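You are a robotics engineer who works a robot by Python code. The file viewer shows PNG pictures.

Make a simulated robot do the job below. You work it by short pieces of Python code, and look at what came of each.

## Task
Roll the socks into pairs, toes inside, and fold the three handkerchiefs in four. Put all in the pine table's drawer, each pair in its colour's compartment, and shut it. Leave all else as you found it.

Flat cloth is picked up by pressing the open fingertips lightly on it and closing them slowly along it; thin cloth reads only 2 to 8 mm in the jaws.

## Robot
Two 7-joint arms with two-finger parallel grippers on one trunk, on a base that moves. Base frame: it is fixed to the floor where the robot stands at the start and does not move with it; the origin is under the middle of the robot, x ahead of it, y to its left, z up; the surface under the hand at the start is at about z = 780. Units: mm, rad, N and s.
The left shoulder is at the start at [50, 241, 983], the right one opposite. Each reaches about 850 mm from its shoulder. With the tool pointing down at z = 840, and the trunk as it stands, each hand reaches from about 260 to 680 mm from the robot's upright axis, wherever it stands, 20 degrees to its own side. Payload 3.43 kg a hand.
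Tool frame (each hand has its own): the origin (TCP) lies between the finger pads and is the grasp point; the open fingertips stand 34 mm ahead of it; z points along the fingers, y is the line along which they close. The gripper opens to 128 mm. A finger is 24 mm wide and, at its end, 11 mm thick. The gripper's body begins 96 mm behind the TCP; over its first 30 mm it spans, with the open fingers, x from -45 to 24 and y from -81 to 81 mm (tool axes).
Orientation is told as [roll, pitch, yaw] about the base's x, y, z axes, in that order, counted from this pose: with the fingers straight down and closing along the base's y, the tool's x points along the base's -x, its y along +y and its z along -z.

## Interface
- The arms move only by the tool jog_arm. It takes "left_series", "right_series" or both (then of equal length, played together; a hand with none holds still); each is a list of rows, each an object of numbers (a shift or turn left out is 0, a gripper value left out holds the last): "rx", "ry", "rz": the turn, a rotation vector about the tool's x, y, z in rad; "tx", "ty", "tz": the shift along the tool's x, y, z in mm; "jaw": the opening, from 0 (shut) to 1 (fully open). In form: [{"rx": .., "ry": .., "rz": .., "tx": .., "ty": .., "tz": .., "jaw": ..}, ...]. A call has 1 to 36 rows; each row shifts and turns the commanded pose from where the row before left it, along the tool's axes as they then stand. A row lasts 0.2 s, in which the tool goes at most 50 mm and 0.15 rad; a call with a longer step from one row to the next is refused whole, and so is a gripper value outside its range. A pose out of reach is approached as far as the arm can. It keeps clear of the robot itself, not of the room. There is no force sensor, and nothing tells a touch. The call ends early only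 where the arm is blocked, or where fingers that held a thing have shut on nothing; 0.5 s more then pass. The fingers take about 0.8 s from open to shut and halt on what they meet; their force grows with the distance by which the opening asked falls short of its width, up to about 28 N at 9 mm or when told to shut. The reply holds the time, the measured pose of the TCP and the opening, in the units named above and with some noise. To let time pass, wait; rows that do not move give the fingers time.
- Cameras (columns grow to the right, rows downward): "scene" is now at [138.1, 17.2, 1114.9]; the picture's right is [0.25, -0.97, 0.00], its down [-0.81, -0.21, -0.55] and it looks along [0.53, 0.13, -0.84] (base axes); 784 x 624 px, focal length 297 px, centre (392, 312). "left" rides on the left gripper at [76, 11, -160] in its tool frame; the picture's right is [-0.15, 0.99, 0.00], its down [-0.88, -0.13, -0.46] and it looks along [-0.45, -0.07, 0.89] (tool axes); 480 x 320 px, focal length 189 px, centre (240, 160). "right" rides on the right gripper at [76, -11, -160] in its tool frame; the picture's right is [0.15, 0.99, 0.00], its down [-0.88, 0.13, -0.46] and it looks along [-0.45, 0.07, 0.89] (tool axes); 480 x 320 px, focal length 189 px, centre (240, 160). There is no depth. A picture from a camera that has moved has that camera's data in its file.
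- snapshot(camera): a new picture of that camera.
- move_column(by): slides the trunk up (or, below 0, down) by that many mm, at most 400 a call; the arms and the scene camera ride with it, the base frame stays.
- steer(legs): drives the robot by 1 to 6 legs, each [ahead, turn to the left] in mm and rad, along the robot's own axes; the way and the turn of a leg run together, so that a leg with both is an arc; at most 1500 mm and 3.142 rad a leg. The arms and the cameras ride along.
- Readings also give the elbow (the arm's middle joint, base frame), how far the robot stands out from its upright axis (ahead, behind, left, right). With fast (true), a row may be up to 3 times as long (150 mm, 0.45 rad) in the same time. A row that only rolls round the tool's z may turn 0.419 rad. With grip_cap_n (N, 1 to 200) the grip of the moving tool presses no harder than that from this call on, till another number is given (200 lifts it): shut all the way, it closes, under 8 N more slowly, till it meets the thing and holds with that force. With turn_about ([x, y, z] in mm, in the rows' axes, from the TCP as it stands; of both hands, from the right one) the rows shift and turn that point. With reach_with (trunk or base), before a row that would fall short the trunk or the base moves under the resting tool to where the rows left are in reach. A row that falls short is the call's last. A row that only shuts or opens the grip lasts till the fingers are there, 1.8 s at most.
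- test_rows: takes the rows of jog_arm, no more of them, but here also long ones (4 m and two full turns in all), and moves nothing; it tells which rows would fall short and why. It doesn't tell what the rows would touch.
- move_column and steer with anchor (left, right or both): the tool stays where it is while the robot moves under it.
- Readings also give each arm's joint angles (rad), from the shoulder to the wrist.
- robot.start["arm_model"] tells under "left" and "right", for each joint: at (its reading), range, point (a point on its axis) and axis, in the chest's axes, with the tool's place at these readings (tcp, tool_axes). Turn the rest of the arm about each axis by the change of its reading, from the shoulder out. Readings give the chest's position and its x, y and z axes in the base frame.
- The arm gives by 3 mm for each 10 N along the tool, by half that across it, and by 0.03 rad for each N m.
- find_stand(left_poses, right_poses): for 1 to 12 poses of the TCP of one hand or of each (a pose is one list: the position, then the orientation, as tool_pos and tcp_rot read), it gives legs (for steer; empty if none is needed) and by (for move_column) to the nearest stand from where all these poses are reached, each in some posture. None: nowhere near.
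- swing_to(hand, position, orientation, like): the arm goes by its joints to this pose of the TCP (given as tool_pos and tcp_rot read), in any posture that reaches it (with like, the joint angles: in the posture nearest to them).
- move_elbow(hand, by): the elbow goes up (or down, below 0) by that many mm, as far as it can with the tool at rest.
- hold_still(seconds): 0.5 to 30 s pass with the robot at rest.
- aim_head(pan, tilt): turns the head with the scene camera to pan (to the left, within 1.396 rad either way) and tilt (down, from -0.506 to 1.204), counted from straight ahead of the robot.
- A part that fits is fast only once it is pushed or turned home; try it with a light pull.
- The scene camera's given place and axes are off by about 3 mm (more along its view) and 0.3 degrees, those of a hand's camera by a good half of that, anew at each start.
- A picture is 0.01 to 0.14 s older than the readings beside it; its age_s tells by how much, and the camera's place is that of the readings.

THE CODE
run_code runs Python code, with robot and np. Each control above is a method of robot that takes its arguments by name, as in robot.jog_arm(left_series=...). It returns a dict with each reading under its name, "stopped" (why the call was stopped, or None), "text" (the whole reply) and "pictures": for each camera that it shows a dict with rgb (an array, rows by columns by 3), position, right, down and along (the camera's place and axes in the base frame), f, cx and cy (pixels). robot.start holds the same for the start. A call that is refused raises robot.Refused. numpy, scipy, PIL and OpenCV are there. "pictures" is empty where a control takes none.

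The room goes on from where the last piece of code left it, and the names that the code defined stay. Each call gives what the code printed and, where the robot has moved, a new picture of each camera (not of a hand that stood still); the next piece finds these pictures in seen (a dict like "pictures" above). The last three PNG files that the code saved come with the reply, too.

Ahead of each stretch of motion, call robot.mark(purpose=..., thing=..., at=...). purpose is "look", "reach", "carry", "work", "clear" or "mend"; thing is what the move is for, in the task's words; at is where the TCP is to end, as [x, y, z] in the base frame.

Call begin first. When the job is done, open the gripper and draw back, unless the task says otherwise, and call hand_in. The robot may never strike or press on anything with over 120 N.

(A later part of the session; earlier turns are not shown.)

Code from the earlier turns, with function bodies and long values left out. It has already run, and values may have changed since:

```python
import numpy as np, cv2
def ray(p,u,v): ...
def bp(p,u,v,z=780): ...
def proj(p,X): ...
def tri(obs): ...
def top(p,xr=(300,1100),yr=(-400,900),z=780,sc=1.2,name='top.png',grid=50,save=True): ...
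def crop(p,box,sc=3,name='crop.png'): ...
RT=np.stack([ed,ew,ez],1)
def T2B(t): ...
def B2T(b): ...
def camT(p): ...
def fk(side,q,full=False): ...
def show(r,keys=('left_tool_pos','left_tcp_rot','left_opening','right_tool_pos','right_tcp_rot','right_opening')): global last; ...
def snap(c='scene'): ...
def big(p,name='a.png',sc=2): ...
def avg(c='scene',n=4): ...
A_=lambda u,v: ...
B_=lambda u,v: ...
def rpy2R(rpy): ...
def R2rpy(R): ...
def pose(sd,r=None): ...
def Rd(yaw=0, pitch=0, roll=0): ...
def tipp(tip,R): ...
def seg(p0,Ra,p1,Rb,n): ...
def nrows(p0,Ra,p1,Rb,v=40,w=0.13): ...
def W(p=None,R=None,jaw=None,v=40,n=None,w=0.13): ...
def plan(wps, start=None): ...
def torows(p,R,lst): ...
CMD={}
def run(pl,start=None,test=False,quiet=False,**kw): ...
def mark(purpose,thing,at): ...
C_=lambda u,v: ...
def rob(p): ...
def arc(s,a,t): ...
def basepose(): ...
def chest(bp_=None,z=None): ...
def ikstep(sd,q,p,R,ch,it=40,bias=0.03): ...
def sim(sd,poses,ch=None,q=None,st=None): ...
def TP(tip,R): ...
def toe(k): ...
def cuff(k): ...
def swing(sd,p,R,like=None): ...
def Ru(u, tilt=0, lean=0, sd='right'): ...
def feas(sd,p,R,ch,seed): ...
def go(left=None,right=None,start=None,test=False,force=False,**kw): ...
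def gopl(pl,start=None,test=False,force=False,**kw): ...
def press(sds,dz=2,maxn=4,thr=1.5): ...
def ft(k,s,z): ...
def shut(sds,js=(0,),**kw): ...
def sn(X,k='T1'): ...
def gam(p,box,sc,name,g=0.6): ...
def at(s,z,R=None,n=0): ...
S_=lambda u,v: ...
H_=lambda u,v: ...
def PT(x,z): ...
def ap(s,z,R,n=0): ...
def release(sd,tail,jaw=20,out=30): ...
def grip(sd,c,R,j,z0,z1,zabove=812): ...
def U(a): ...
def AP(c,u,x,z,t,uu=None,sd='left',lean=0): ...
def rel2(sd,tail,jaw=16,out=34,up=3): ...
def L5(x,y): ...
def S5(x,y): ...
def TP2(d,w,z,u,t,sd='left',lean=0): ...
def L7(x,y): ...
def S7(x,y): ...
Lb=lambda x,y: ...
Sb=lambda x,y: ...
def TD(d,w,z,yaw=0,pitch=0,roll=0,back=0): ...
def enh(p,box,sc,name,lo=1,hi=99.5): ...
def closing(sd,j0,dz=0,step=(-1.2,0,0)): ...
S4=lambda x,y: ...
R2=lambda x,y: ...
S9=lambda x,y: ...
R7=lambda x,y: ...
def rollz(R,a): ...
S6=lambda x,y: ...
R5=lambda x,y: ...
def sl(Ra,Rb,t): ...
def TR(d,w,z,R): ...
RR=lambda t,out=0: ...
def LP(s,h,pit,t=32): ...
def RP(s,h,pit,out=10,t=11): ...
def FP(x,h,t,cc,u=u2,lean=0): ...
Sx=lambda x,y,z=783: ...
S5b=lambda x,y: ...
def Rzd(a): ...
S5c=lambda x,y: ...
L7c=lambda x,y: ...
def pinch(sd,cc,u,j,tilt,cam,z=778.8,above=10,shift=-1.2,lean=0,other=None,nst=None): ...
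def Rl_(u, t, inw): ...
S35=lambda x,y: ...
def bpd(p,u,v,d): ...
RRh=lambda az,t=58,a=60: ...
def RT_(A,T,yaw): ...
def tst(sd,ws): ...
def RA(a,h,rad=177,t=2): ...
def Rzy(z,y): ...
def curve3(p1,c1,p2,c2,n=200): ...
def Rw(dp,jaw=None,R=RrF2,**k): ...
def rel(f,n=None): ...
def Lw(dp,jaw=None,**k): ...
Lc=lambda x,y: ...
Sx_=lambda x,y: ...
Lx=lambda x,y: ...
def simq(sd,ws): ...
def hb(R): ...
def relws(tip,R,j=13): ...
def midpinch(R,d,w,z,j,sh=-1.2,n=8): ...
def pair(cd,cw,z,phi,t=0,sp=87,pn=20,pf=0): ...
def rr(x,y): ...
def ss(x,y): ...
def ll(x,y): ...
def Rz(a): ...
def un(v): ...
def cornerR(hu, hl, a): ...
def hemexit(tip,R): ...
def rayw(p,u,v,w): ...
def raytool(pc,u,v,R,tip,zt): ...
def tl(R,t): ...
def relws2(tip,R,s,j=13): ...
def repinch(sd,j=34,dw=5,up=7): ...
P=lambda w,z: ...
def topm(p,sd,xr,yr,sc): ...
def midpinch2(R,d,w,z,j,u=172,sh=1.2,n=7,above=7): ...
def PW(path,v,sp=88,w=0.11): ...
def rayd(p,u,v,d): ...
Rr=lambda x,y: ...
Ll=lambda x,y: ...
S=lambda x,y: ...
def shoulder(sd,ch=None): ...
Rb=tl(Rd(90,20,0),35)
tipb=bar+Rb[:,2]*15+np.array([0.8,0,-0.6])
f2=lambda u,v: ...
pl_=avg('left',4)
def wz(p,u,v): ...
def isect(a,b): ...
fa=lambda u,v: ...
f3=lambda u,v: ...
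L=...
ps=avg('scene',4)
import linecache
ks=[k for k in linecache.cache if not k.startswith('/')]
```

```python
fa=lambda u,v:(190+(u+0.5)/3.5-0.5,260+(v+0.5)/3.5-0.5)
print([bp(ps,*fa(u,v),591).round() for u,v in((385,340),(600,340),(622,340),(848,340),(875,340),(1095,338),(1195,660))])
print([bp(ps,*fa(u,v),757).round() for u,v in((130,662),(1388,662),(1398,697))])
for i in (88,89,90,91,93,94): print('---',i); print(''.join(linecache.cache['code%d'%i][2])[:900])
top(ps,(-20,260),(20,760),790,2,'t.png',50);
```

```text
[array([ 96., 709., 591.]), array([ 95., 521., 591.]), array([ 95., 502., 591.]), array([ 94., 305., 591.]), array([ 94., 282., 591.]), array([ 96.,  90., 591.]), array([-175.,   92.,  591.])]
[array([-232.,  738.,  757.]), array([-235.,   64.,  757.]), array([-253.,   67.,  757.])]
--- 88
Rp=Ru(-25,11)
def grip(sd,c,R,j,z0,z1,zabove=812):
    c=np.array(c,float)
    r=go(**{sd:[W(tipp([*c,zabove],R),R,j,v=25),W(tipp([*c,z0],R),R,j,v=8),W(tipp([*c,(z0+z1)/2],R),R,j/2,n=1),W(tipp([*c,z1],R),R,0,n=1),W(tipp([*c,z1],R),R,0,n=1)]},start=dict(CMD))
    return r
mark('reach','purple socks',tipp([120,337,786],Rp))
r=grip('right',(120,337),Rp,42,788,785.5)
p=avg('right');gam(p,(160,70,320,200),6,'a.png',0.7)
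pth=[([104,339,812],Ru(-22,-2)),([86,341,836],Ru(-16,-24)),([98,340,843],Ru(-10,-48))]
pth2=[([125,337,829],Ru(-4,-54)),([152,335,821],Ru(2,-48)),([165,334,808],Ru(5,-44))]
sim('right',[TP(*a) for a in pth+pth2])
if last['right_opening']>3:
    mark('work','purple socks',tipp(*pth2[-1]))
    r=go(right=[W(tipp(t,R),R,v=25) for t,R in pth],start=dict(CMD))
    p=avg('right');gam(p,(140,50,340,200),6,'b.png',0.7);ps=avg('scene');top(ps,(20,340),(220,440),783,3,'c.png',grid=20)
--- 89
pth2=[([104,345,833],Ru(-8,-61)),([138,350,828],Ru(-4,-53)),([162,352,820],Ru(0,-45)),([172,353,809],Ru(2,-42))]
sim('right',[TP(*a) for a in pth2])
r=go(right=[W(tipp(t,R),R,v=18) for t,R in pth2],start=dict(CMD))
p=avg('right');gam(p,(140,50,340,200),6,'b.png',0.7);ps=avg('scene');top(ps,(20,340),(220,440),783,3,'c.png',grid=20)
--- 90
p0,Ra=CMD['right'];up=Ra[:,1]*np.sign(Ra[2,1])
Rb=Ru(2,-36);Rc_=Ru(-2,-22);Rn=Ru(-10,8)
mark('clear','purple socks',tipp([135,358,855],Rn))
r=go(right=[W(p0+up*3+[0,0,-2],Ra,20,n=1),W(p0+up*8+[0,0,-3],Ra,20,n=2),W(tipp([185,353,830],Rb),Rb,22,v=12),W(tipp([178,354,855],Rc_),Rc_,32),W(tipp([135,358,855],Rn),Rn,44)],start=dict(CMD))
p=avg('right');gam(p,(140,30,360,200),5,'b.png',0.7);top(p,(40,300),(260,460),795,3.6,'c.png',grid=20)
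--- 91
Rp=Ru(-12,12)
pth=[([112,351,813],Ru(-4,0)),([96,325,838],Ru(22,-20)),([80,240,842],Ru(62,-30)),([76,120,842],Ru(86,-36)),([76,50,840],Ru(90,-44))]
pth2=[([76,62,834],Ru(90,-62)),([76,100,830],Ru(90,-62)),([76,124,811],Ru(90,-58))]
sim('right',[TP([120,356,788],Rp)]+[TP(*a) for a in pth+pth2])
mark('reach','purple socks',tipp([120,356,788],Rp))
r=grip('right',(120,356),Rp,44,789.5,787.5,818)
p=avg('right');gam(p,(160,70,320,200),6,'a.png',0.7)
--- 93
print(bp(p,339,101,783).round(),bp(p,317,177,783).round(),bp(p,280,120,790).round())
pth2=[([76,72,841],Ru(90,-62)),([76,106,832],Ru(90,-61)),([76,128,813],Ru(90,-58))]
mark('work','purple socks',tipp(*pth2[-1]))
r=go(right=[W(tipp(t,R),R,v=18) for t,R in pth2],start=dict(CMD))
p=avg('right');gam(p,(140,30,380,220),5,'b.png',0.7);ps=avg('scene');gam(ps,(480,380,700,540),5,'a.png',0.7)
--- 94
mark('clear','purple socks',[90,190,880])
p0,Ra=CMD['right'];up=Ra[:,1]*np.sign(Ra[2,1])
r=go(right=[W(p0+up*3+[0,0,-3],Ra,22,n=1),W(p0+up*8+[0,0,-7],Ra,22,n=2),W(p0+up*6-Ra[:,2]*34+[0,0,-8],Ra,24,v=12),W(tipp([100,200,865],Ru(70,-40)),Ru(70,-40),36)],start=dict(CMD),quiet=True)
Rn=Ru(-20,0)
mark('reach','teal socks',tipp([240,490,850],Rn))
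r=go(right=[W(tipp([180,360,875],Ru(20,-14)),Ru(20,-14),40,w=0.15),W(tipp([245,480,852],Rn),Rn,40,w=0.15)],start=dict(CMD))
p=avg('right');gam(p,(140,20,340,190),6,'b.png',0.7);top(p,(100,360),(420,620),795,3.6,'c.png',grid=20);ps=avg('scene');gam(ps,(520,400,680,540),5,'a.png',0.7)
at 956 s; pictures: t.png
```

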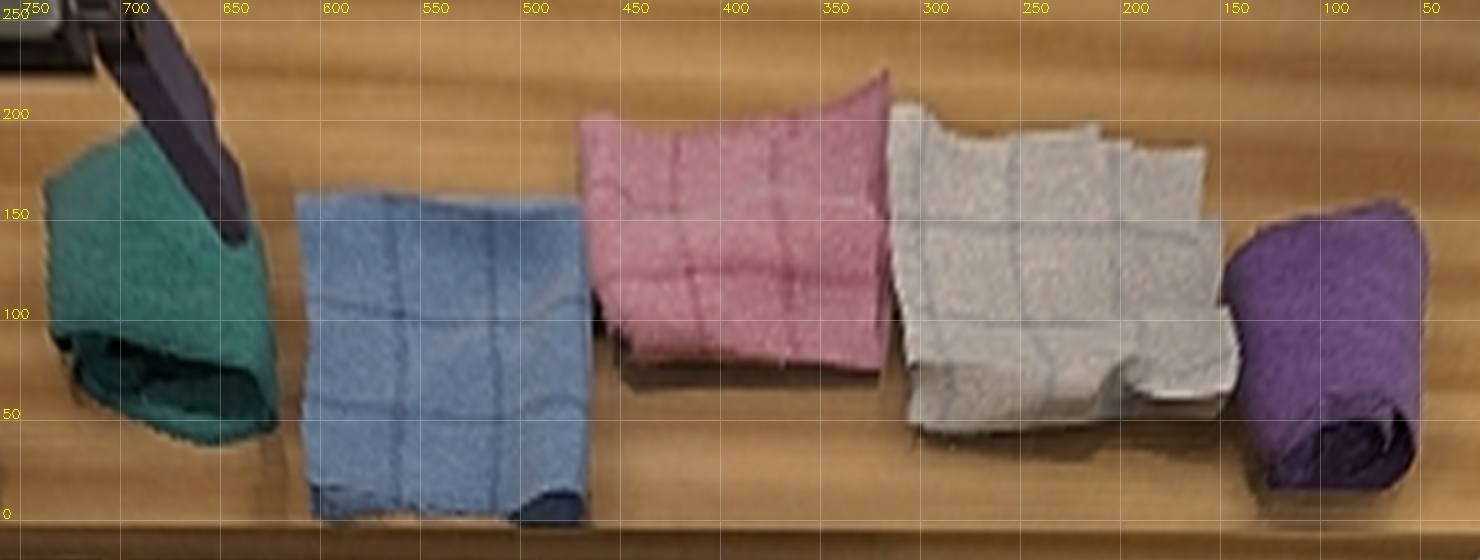

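```python
import re
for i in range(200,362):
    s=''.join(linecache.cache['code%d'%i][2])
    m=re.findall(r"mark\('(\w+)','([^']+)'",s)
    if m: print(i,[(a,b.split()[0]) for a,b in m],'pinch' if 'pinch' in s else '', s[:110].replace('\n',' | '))
ps=avg('scene',8); gam(ps,(310,270,560,350),6,'a.png',0.9)
pl_=avg('left',6); gam(pl_,(0,50,300,200),5,'l.png',1.3)
```

```text
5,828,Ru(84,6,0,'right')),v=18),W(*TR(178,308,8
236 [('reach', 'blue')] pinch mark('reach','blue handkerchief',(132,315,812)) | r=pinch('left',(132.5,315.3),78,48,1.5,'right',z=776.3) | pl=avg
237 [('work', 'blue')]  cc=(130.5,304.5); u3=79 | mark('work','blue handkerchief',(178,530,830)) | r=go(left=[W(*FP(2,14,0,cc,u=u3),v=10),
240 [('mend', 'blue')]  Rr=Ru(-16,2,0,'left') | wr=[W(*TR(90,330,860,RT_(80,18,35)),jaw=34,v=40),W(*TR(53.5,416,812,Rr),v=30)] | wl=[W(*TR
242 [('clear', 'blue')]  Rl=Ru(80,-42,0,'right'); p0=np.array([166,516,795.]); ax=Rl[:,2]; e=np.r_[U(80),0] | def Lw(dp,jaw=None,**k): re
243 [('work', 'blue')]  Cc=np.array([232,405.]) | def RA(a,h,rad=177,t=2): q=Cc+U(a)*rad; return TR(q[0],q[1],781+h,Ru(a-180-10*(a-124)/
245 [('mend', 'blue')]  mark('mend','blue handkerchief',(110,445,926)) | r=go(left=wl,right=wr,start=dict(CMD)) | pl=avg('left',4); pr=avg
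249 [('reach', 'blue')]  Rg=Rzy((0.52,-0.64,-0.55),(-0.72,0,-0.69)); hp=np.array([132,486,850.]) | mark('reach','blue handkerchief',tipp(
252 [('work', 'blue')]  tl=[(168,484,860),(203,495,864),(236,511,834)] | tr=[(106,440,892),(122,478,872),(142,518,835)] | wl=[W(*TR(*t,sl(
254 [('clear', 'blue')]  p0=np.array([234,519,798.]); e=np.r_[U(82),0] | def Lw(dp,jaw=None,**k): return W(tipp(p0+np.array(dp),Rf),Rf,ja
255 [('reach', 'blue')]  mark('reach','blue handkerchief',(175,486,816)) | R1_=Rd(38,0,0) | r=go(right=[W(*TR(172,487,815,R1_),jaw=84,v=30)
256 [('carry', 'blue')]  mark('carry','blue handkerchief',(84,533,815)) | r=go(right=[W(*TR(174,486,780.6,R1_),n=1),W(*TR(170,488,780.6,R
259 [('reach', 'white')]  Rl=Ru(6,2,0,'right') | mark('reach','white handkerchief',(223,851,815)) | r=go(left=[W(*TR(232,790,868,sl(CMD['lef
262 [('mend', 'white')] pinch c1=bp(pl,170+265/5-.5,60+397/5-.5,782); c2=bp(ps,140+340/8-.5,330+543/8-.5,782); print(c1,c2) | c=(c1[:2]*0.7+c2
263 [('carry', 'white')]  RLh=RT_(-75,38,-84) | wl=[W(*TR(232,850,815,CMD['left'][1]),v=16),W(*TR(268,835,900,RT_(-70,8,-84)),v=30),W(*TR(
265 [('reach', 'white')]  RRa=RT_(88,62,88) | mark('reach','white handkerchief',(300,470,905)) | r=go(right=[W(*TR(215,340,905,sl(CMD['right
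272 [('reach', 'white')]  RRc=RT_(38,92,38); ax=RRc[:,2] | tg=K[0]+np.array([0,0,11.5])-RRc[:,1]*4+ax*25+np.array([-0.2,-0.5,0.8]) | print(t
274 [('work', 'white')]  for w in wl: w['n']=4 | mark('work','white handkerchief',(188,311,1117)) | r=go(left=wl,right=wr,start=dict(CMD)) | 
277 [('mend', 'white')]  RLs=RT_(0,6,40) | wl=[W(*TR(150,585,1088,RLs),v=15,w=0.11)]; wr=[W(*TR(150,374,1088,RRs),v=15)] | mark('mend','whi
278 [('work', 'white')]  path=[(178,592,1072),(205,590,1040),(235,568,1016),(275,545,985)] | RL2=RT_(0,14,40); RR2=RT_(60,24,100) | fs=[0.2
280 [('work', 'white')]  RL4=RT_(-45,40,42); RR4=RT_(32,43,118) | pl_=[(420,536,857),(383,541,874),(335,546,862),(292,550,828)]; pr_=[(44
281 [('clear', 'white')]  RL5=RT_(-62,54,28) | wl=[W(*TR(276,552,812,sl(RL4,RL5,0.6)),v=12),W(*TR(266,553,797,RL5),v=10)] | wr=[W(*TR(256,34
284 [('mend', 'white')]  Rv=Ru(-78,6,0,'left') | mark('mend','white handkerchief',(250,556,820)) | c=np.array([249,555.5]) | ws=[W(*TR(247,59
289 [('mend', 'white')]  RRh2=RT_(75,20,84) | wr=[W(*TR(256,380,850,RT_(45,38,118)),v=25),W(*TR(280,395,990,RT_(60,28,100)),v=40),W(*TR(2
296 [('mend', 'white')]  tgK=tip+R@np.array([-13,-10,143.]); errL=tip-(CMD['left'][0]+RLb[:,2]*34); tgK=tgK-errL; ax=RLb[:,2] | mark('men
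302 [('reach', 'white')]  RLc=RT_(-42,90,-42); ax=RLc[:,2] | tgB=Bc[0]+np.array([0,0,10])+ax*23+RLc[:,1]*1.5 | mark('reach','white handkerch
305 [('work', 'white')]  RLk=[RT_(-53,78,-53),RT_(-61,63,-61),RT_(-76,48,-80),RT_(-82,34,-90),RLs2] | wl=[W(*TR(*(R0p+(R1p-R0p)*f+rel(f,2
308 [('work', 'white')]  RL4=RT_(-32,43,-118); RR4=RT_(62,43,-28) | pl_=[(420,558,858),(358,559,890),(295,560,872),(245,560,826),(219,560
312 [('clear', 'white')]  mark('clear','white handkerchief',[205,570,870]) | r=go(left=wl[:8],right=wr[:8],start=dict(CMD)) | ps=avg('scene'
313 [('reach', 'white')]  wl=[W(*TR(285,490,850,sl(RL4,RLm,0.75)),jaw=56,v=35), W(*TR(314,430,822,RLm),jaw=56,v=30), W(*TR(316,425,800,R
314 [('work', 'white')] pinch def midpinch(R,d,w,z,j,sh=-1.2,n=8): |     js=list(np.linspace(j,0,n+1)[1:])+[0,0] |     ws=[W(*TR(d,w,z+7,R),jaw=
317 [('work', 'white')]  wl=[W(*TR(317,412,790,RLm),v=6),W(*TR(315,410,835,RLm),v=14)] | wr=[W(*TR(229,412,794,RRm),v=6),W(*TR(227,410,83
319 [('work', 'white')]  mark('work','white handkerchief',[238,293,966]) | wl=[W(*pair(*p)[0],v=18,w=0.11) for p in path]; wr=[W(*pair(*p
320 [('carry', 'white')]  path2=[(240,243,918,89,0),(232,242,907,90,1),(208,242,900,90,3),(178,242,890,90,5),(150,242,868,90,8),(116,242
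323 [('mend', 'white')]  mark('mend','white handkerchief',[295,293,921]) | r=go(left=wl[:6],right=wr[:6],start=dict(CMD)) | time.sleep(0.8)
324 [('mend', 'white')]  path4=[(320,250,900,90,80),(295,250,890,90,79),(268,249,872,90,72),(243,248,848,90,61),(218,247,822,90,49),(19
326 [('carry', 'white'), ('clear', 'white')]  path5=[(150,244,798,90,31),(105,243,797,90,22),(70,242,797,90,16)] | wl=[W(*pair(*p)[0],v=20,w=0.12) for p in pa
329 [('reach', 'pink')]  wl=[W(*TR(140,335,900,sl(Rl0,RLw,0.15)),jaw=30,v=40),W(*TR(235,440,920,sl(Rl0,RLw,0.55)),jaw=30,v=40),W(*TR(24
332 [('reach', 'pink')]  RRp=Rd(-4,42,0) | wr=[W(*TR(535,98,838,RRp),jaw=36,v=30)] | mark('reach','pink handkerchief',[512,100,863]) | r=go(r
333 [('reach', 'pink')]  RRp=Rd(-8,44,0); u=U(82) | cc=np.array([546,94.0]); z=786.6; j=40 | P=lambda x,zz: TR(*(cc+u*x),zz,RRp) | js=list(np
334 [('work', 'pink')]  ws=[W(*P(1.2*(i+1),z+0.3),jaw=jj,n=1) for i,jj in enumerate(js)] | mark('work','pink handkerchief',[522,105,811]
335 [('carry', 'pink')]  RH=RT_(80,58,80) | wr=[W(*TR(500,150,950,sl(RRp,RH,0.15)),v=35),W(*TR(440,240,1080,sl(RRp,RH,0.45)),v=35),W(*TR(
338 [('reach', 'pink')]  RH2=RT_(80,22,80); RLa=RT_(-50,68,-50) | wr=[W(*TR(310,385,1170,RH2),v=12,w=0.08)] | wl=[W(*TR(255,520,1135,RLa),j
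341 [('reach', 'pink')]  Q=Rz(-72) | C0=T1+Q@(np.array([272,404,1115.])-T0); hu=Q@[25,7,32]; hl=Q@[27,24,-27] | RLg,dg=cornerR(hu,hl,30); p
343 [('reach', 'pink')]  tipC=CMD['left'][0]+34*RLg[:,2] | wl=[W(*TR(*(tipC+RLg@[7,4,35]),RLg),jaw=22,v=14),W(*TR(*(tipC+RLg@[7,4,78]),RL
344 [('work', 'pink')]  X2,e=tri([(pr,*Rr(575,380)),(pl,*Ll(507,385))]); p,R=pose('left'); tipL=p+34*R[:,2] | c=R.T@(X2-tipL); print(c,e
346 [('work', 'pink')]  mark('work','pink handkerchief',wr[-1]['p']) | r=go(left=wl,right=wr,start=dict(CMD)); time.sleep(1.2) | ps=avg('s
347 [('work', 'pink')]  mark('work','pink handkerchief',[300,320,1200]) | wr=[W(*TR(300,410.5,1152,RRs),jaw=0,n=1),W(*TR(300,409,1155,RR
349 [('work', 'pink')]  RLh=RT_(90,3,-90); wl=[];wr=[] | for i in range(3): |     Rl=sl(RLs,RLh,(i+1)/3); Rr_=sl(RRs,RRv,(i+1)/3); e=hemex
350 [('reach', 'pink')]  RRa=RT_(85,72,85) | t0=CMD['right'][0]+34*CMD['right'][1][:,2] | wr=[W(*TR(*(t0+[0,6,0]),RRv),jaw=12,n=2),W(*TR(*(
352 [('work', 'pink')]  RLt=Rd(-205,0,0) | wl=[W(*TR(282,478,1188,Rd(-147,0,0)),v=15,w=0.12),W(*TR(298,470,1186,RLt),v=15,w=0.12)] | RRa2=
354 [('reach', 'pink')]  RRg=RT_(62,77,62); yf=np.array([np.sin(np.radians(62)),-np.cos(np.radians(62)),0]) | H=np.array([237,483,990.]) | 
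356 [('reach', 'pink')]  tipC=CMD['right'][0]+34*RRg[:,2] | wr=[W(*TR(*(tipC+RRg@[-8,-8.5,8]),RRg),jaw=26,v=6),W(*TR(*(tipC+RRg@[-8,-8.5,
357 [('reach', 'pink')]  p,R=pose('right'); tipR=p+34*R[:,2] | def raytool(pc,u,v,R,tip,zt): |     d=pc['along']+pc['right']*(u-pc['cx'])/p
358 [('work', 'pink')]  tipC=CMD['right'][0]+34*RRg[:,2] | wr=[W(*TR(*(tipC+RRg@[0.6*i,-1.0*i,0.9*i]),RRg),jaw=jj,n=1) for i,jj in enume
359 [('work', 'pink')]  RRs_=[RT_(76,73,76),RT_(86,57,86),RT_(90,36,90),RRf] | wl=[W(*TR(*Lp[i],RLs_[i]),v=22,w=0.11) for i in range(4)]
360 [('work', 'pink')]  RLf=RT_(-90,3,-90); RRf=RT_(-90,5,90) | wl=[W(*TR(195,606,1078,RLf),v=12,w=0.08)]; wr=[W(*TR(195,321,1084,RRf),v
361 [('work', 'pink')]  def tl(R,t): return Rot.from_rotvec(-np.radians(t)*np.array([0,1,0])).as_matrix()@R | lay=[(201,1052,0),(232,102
at 956 s; pictures: a.png, l.png
```

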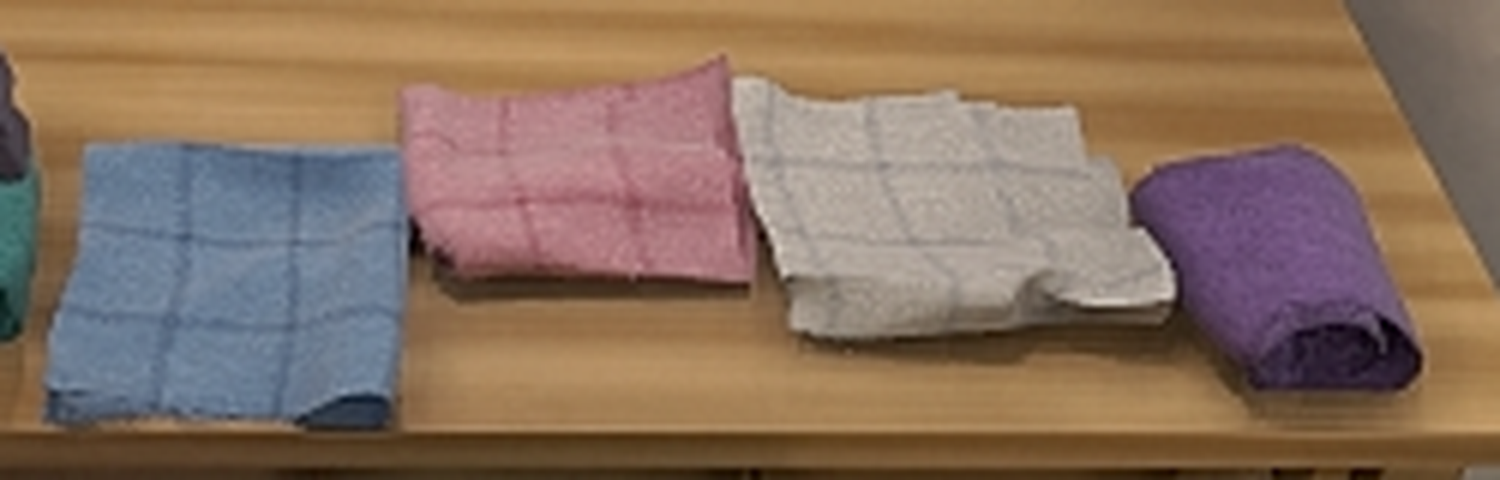

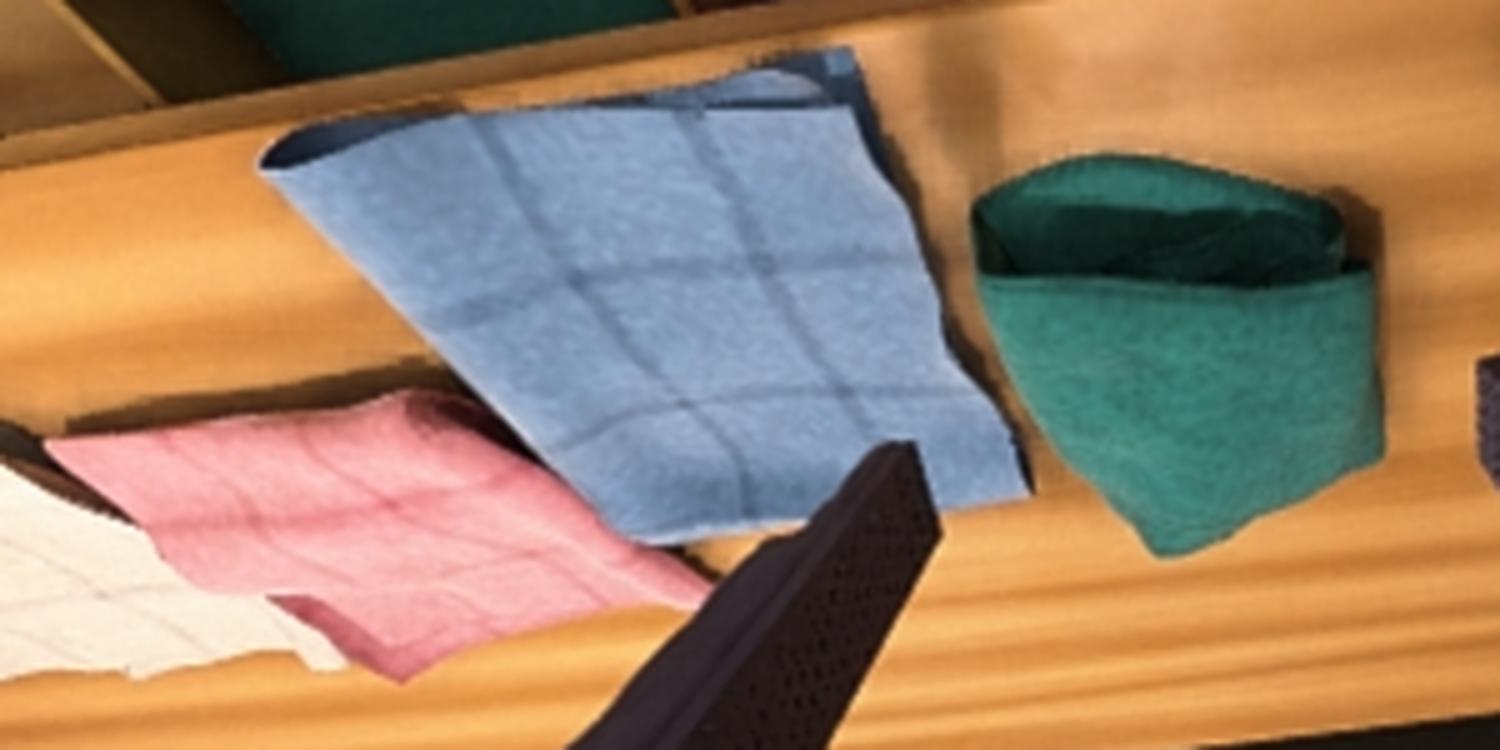

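```python
def handcam(sd,pos,rot):
    p=B2T(pos); R=RT.T@rpy2R(rot); s=1 if sd=='left' else -1
    return dict(position=p+R@[76,11*s,-160],right=R@un([-0.15*s,0.99,0]),down=R@un([-0.88,-0.13*s,-0.46]),along=R@un([-0.45,-0.07*s,0.89]),f=189,cx=240,cy=160)
cL=handcam('left',[190.1,266.2,899.0],[0.141,0,-1.824]); cR=handcam('right',[164.9,163.8,896.7],[-0.159,-0.349,1.372])
def mir(c):
    M=np.diag([1,-1,1.]); q=dict(c); q['position']=M@c['position']+[0,2*431,0]
    for k in('right','down','along'): q[k]=M@c[k]
    return q
print('teal patch R leg',tri([(cL,343/3,462/3),(cR,1380/3,88/3)]))
print('teal patch L leg',tri([(cL,250/3,292/3),(cR,1075/3,443/3)]))
print('ankle cap R',tri([(cL,490/3,388/3),(cR,1115/3,18/3)]))
print('hip screw',tri([(cL,70/3,163/3),(mir(cR),1347/3,278/3)]))
print('hip slots',tri([(cL,255/3,430/3),(mir(cR),1130/3,480/3)]))
print(robot.start['text'][:1500] if 'text' in robot.start else robot.start.keys())
```

```text
teal patch R leg (array([-768.92614546,  259.61822526,  293.17038451]), [array([-3. ,  0.2]), array([-5.7, -1.4])])
teal patch L leg (array([-576.36796713,  498.11061433,  602.30818348]), [array([ 1.1, -1.4]), array([ 1. , -0.8])])
ankle cap R (array([-612.07511602,  266.2423795 ,   46.7098029 ]), [array([-0.4, -1. ]), array([ 0.1, -0.5])])
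hip screw (array([-557.71119122,  567.97487072,  712.44032614]), [array([ 3.2, -0.9]), array([ 2.4, -0.6])])
hip slots (array([-540.18240158,  431.26505664,  722.44031492]), [array([-0.5, -1.2]), array([-0.1, -1.4])])
time_s: 0.0
left_tool_pos: [470.1, 388.9, 796.0]
left_tcp_rot: [0.002, 0.0, 0.0]
left_opening: 128.0
left_joint angles: [-0.731, 2.241, 0.511, 1.628, 2.059, -1.241, 0.379]
left_elbow: [197.0, 478.0, 1120.0]
right_tool_pos: [421.8, -127.4, 830.1]
right_tcp_rot: [0.004, -0.002, 0.002]
right_opening: 128.0
right_joint angles: [1.714, 0.618, -1.475, 1.861, -1.408, 1.703, -1.883]
right_elbow: [311.0, -404.0, 1022.0]
trunk travel left (down, up): [-154.0, 247.0]
robot x, y, heading: [-1.5, 1.4, -0.001]
stands out: [520.0, 280.0, 550.0, 460.0]
chest position: [-0.0, 0.0, 982.7]
chest axes: [[1.0, 0.0, 0.0], [0.0, 1.0, 0.0], [0.0, 0.0, 1.0]]
head pan, tilt: [0.248, 0.99]
at 956 s; pictures: none, as the robot has not moved
```

```python
def RLf(T,ln=14): return tl(Rd(-90,ln,0),T)
def RRf_(T,ln=0): return tl(Rd(90,ln,0),T)
t0=CMD['right'][0]+34*Rb[:,2]
wr=[W(*TR(*(t0-Rb[:,2]*2),Rb),jaw=24,n=2),W(*TR(*(t0-Rb[:,2]*32),Rb),jaw=24,v=16),W(*TR(-285,340,790,RRf_(20,14)),jaw=34,v=40),W(*TR(-150,240,910,RRf_(24,5)),jaw=46,v=48),W(*TR(25,178,960,RRf_(30,0)),jaw=50,v=45)]
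pL,RLc=CMD['left']
wl=[W(pL,RLc,jaw=110,n=2),W(*TR(60,660,880,RLc),jaw=100,v=30),W(*TR(45,560,925,sl(RLc,RLf(30),0.35)),jaw=70,v=40),W(*TR(30,420,955,sl(RLc,RLf(30),0.7)),jaw=50,v=45),W(*TR(20,270,960,RLf(30)),jaw=50,v=45)]
print(tst('right',wr),tst('left',wl))
qr=simq('right',wr); ql=simq('left',wl); print(qr,ql)
ch=chest(z=1068)
for sd,q,ws,Rf_,w0,w1 in (('left',ql,wl,RLf,270,237),('right',qr,wr,RRf_,178,145)):
    st=(ws[-1]['p']-[0,0,120],ws[-1]['R'])
    sim(sd,[TR(60,w0,788,Rf_(30)),TR(-40,w1,820,Rf_(25)),TR(-12,w1,720,Rf_(28)),TR(-80,w1,670,Rf_(10)),TR(-148,w1,605,Rf_(0))],ch,q,st)
```

```text
(18, "right hand would fall short: row 5, 6, 7, 8 (row 5: the arm would meet the robot's body; short by 8.0 mm and 0.017 rad; another posture of the arm reaches the last pose; with reach_with the robot looks for a place from which the rows are in reach)") (17, 'every row is in reach')
[ 1.22088114  0.7967722  -1.07260191  1.71502832  0.98085005 -1.47266074
 -0.78108091] [ 1.74881604 -0.15235957 -1.85232483  1.08993553  1.42514647 -0.98681427
 -0.26756635]
   [ 44. 278. 817.] q [ 1.59 -0.24 -1.85  0.81  1.41 -0.91 -0.45] bad 0.0 elb [-241.  578. 1068.]
   [-54. 245. 850.] q [ 1.7  -0.21 -1.79  1.15  1.4  -1.08 -0.16] bad 0.0 elb [-240.  586. 1103.]
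   [-27. 245. 749.] q [ 1.48 -0.27 -1.89  0.97  1.21 -0.92 -0.17] bad 0.0 elb [-245.  569. 1036.]
   [-86. 245. 702.] q [ 1.36 -0.28 -1.79  0.87  1.44 -1.03 -0.37] bad 0.0 elb [-253.  564. 1003.]
   [-148.  245.  638.] q [ 1.21 -0.29 -1.78  0.85  1.46 -1.04 -0.4 ] bad 0.0 elb [-267.  562.  960.]
   [ 43. 178. 817.] q [ 1.17  0.72 -1.12  1.54  0.92 -1.33 -0.84] bad 0.0 elb [-312.   -3.  980.]
   [-54. 145. 851.] q [ 1.16  0.98 -1.06  1.9   1.09 -1.49 -0.76] bad 0.0 elb [-365.  -60. 1002.]
   [-28. 145. 750.] q [ 0.99  0.93 -1.15  1.77  0.88 -1.23 -0.75] bad 0.0 elb [-369.  -49.  965.]
   [-86. 145. 703.] q [ 0.99  0.89 -1.2   1.69  1.09 -1.39 -0.82] bad 0.0 elb [-362.  -41.  959.]
   [-148.  145.  639.] q [ 0.88  0.89 -1.26  1.67  1.13 -1.38 -0.82] bad 0.0 elb [-375.  -41.  940.]
at 956 s; pictures: scene
```

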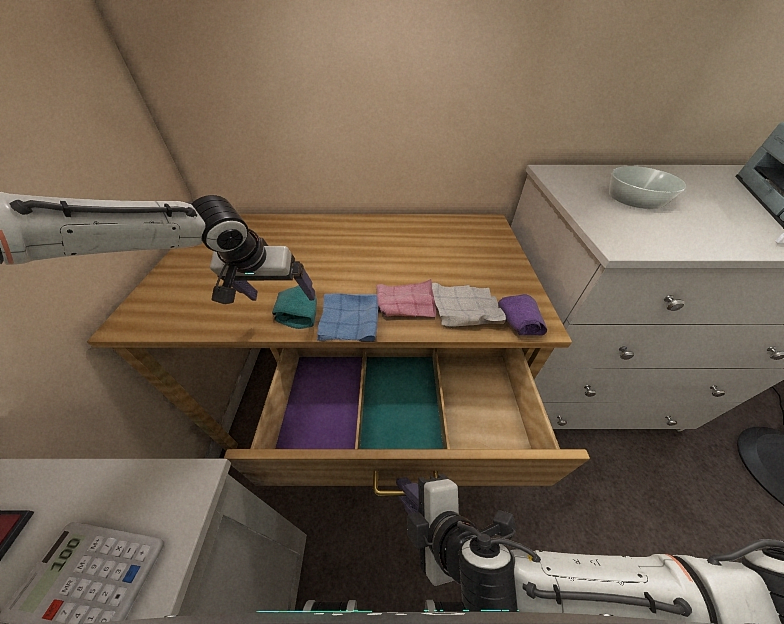

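```python
print(t0)
wr=[W(*TR(*(t0-Rb[:,2]*2),Rb),jaw=24,n=2),W(*TR(*(t0-Rb[:,2]*26),RRf_(30,20)),jaw=24,v=14),W(*TR(-284,345,790,RRf_(10,16)),jaw=30,v=40),W(*TR(-150,240,905,RRf_(20,5)),jaw=46,v=48),W(*TR(25,178,955,RRf_(30,-3)),jaw=50,v=45)]
wl[-1]=W(*TR(20,270,955,RLf(30,17)),jaw=50,v=45)
a=go(left=wl,right=wr,start=dict(CMD),test=True); print(a['text'])
if 'short' not in a['text']:
    mark('clear','drawer handle',wr[2]['p'])
    r=go(left=wl,right=wr,start=dict(CMD))
    mark('reach','white handkerchief',wr[-1]['p']-[0,0,120])
    r=robot.move_column(by=-115); show(r)
    for sd in('left','right'): CMD[sd]=pose(sd)
    pl_=avg('left',4); pr_=avg('right',4); big(pl_,'l.png',3); big(pr_,'r.png',3)
```

```text
[-271.98224898  406.13030215  655.8462155 ]
19 rows: every row is in reach
every row is in reach
19 rows: every row is in reach
left err [-0.1  0.   1.7] 0.003
right err [-1.4 -0.5  0.5] 0.002
t 961.0 stopped: None
  left T [  3.6 280.  984.9] rot [0.546, -0.257, -1.979] open 50.0 q [ 1.79 -0.13 -1.94  1.14  1.49 -0.87 -0.25] elb [-238.  613. 1248.]
  right T [  6.7 179.2 984.9] rot [-0.525, 0.045, 1.286] open 49.8 q [ 1.25  0.78 -1.13  1.72  0.94 -1.5  -0.73] elb [-316.  -18. 1122.]
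  base T [-589.4  428.5] hd -0.006 chest [-588.3  430.2 1188.3]
t 963.1 stopped: None
  left T [  3.6 279.7 870.7] rot [0.546, -0.257, -1.979] open 50.0 q [ 1.8  -0.13 -1.95  1.14  1.5  -0.86 -0.25] elb [-239.  612. 1136.]
  right T [  6.4 179.3 870.9] rot [-0.525, 0.045, 1.288] open 49.8 q [ 1.26  0.78 -1.15  1.72  0.95 -1.49 -0.72] elb [-317.  -19. 1011.]
  base T [-589.4  428.5] hd -0.006 chest [-588.4  430.2 1073.8]
at 963 s; pictures: scene, right, left, l.png, r.png
```

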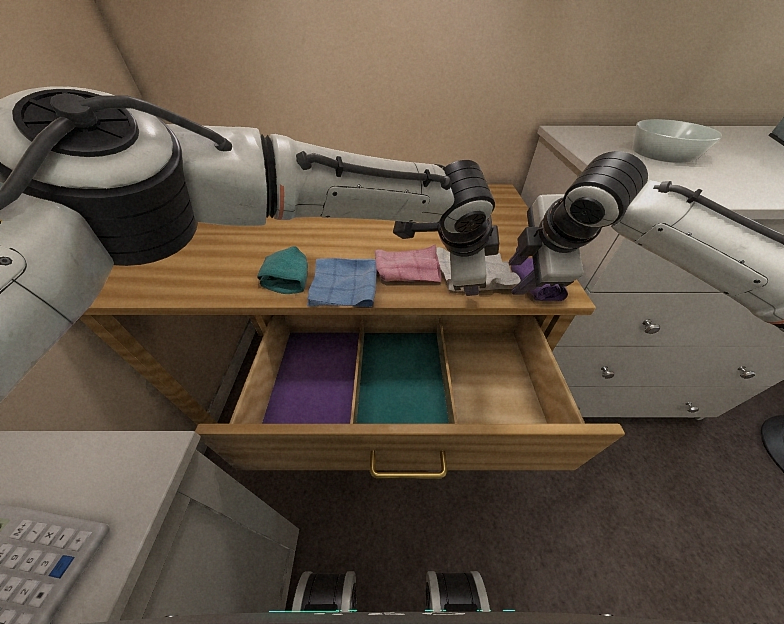

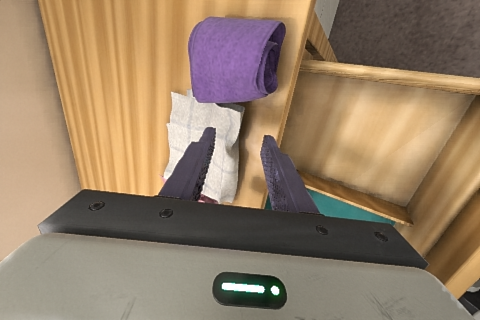

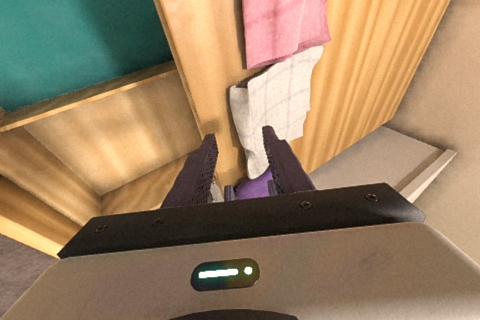

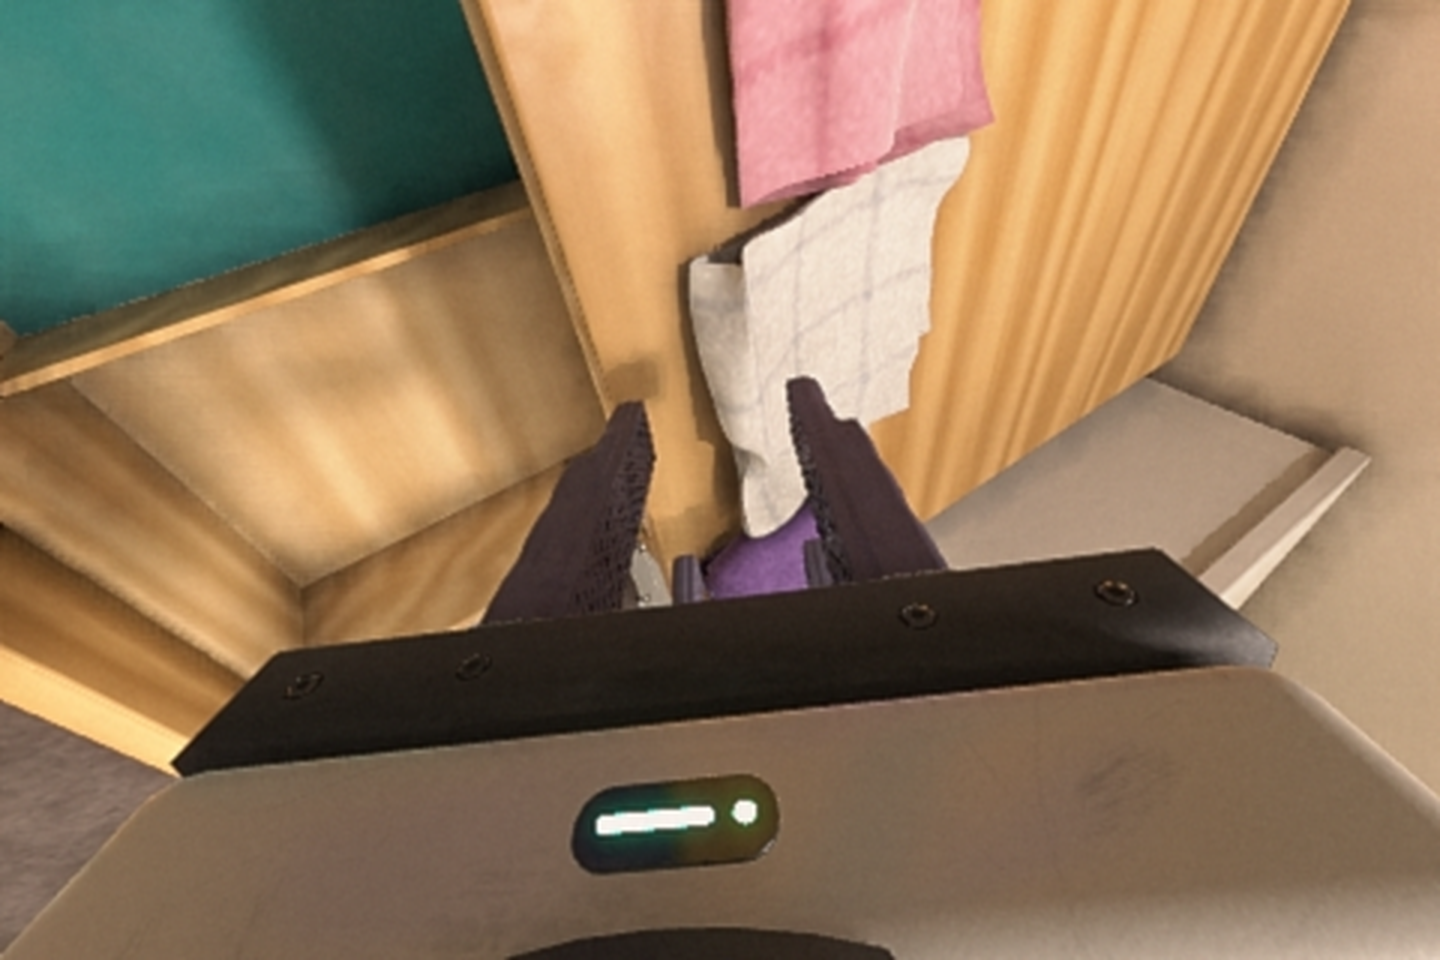

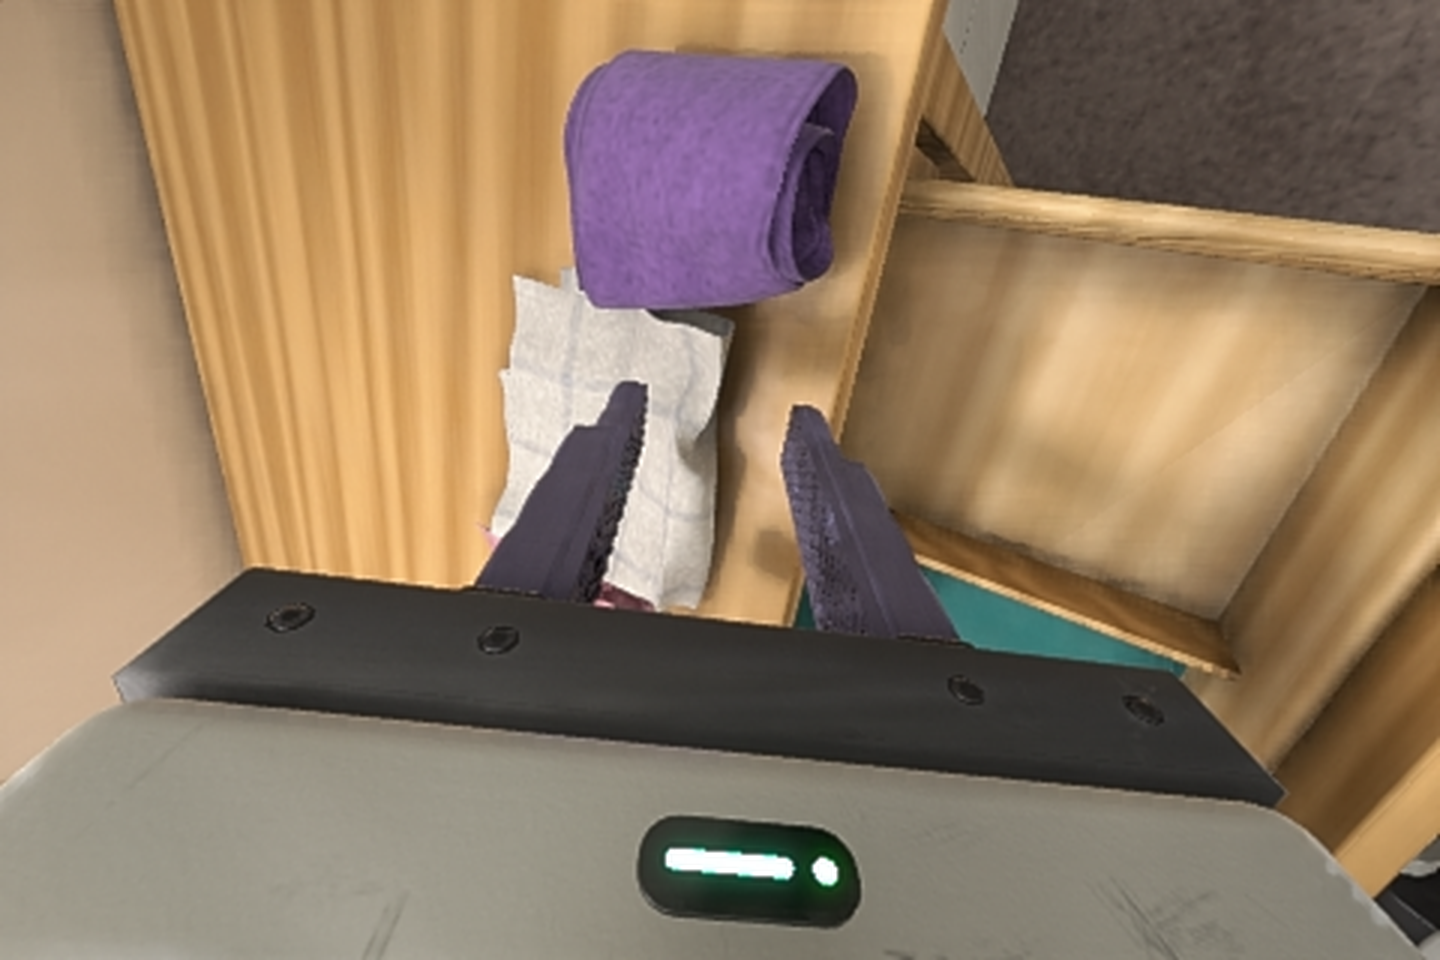

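```python
pl_=avg('left',8); pr_=avg('right',8); ps=avg('scene',6)
enh(pl_,(205,60,325,190),8,'l.png'); enh(pr_,(150,75,270,210),8,'r.png'); gam(ps,(425,235,575,315),9,'a.png',1)
```

```text
at 963 s; pictures: l.png, r.png, a.png
```

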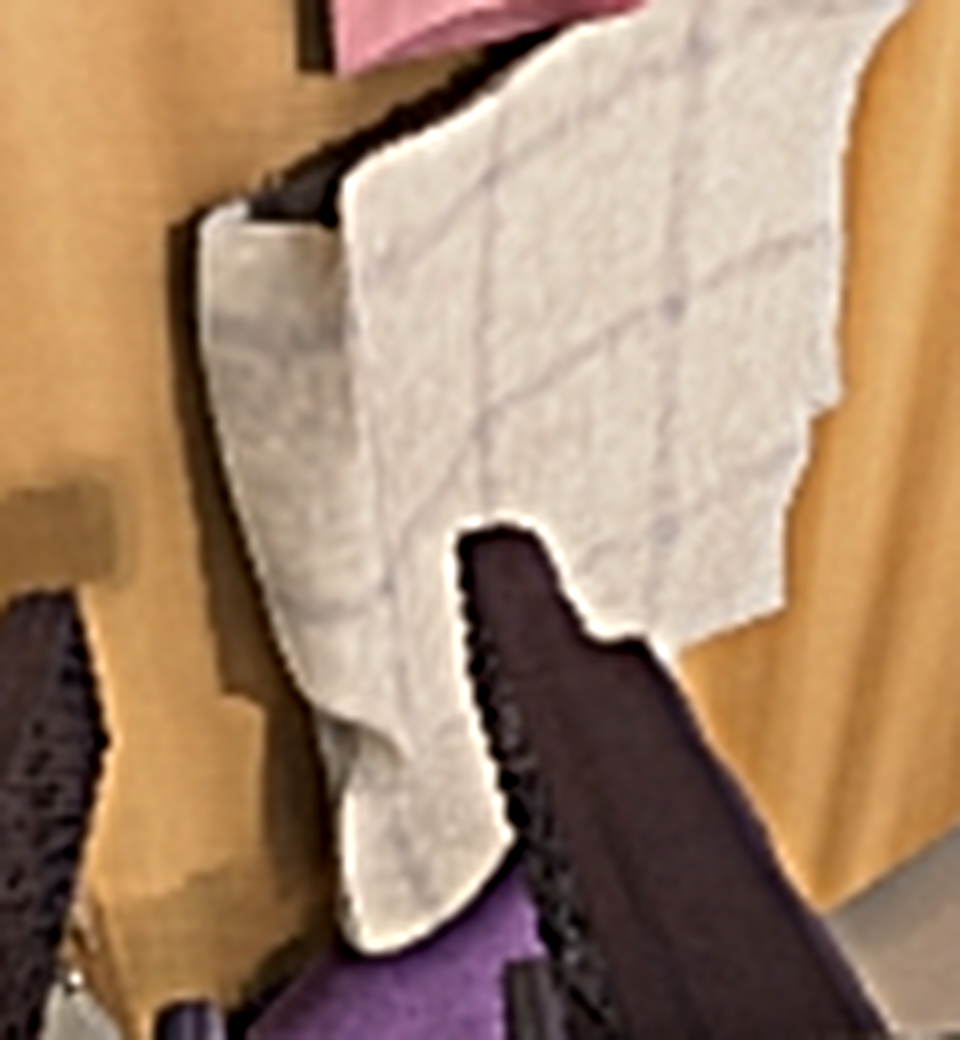

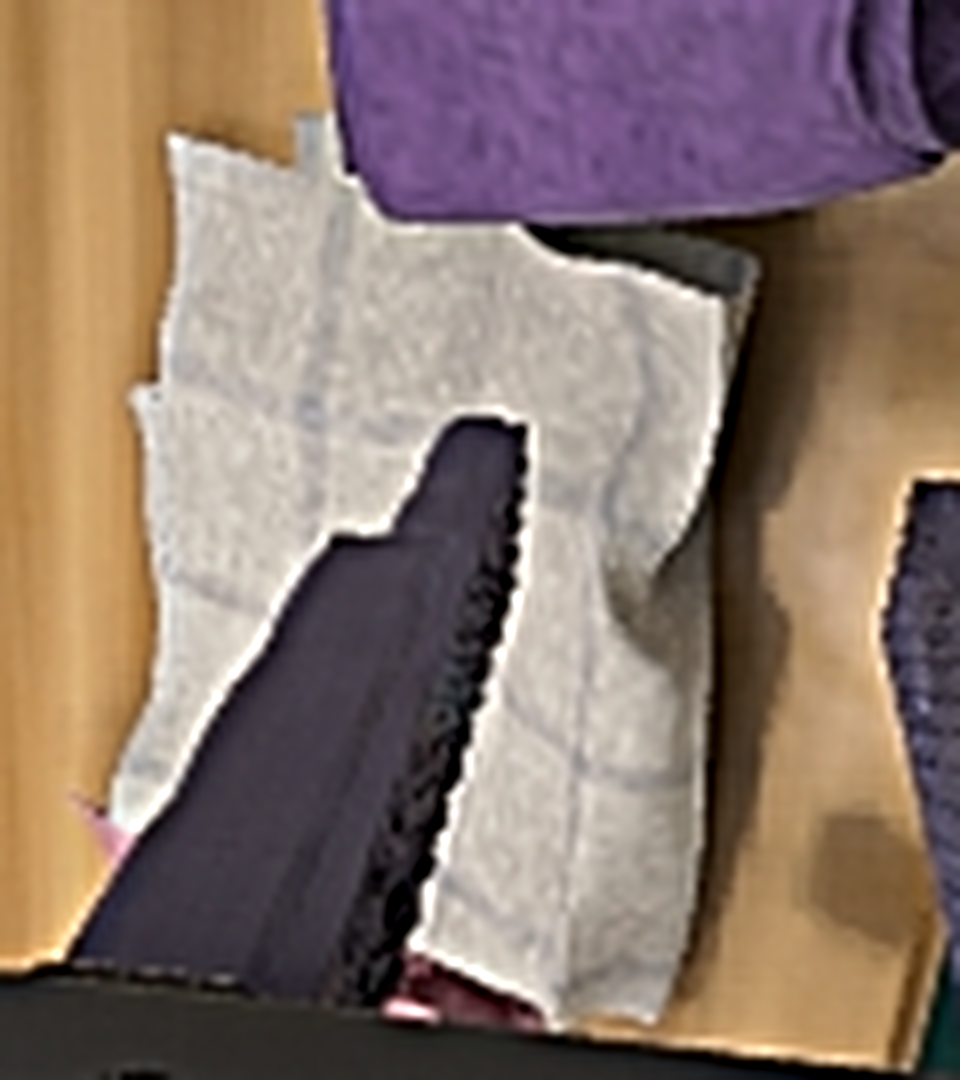

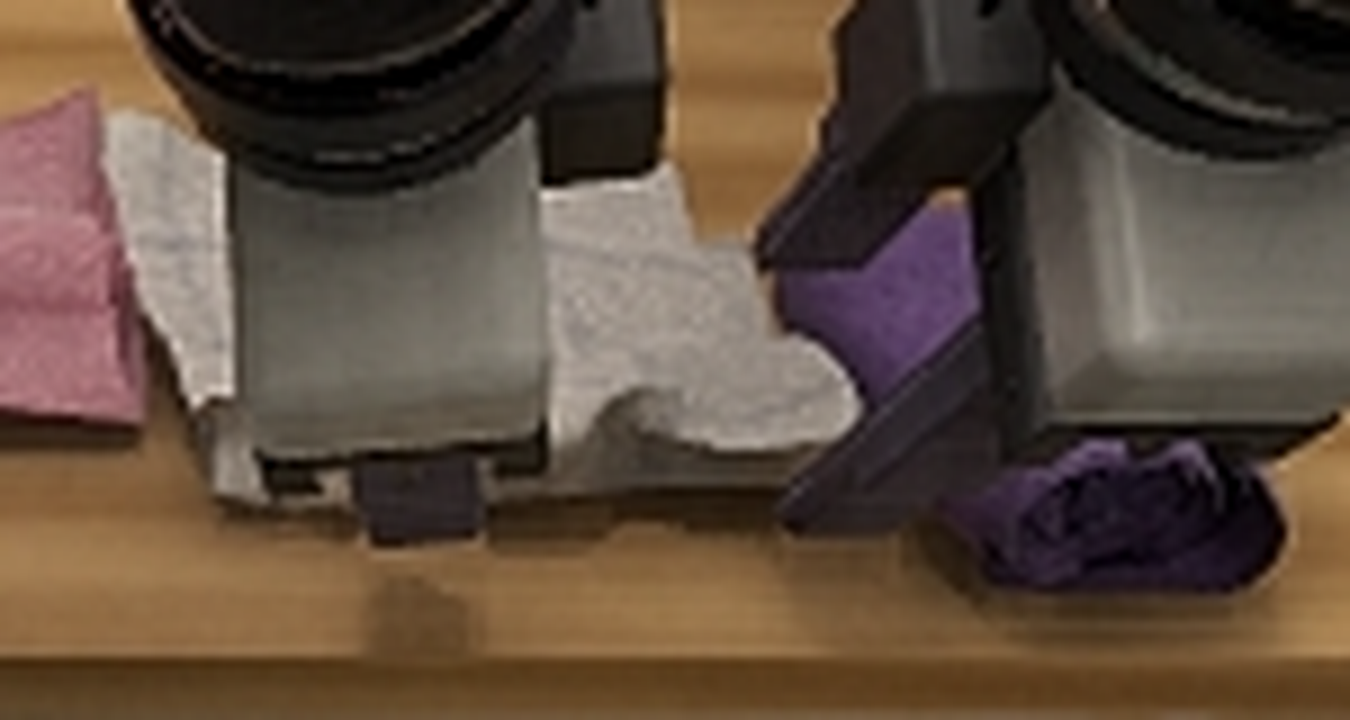

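```python
Lf=lambda u,v:(205+(u+0.5)/8-0.5,60+(v+0.5)/8-0.5)
Rf=lambda u,v:(150+(u+0.5)/8-0.5,75+(v+0.5)/8-0.5)
for nm,a,b in (('nose left end',(205,222),(655,1020)),('upper ridge left end',(345,185),(555,1020)),('ridge x line2',(388,590),(580,765)),('nose x line2',(280,610),(700,780)),('ridge x line1',(360,290),(565,955)),('lip right end',(360,948),(720,300)),('dent',(345,790),(655,585)),('top cross',(665,530),(312,410)),('far right corner',(783,605),(172,135))):
    X,e=tri([(pl_,*Lf(*a)),(pr_,*Rf(*b))]); print(nm,X.round(1),e)
print(bp(pr_,*Rf(760,260),790).round(1),bp(pr_,*Rf(712,600),790).round(1))
print('edge',bp(pr_,290,88,781).round(1),bp(pl_,181,65,781).round(1))
```

```text
nose left end [ 49.9 305.8 785.4] [array([ 0.2, -0. ]), array([0.2, 0. ])]
upper ridge left end [ 68.  308.3 796.5] [array([-0.2,  0. ]), array([-0.1, -0. ])]
ridge x line2 [ 62.3 241.8 806.6] [array([ 0.5, -0. ]), array([0.4, 0. ])]
nose x line2 [ 44.  241.3 797. ] [array([-0.6,  0.1]), array([-0.6, -0.1])]
ridge x line1 [ 67.9 291.7 796.8] [array([-0.5,  0.1]), array([-0.4, -0. ])]
lip right end [ 47.7 153.7 804.2] [array([ 0.8, -0.1]), array([1. , 0.2])]
dent [ 49.4 202.1 807.4] [array([ 1.5, -0.2]), array([1.7, 0.3])]
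top cross [150.5 200.2 783.9] [array([ 0.9, -0. ]), array([0.9, 0.1])]
far right corner [196.2 153.1 779.6] [array([0.7, 0. ]), array([0.8, 0.1])]
[ 50.6 148.7 790. ] [ 49.7 209.2 790. ]
edge [-7.000e-01  1.165e+02  7.810e+02] [  1.5 344.6 781. ]
at 963 s; pictures: none, as the robot has not moved
```

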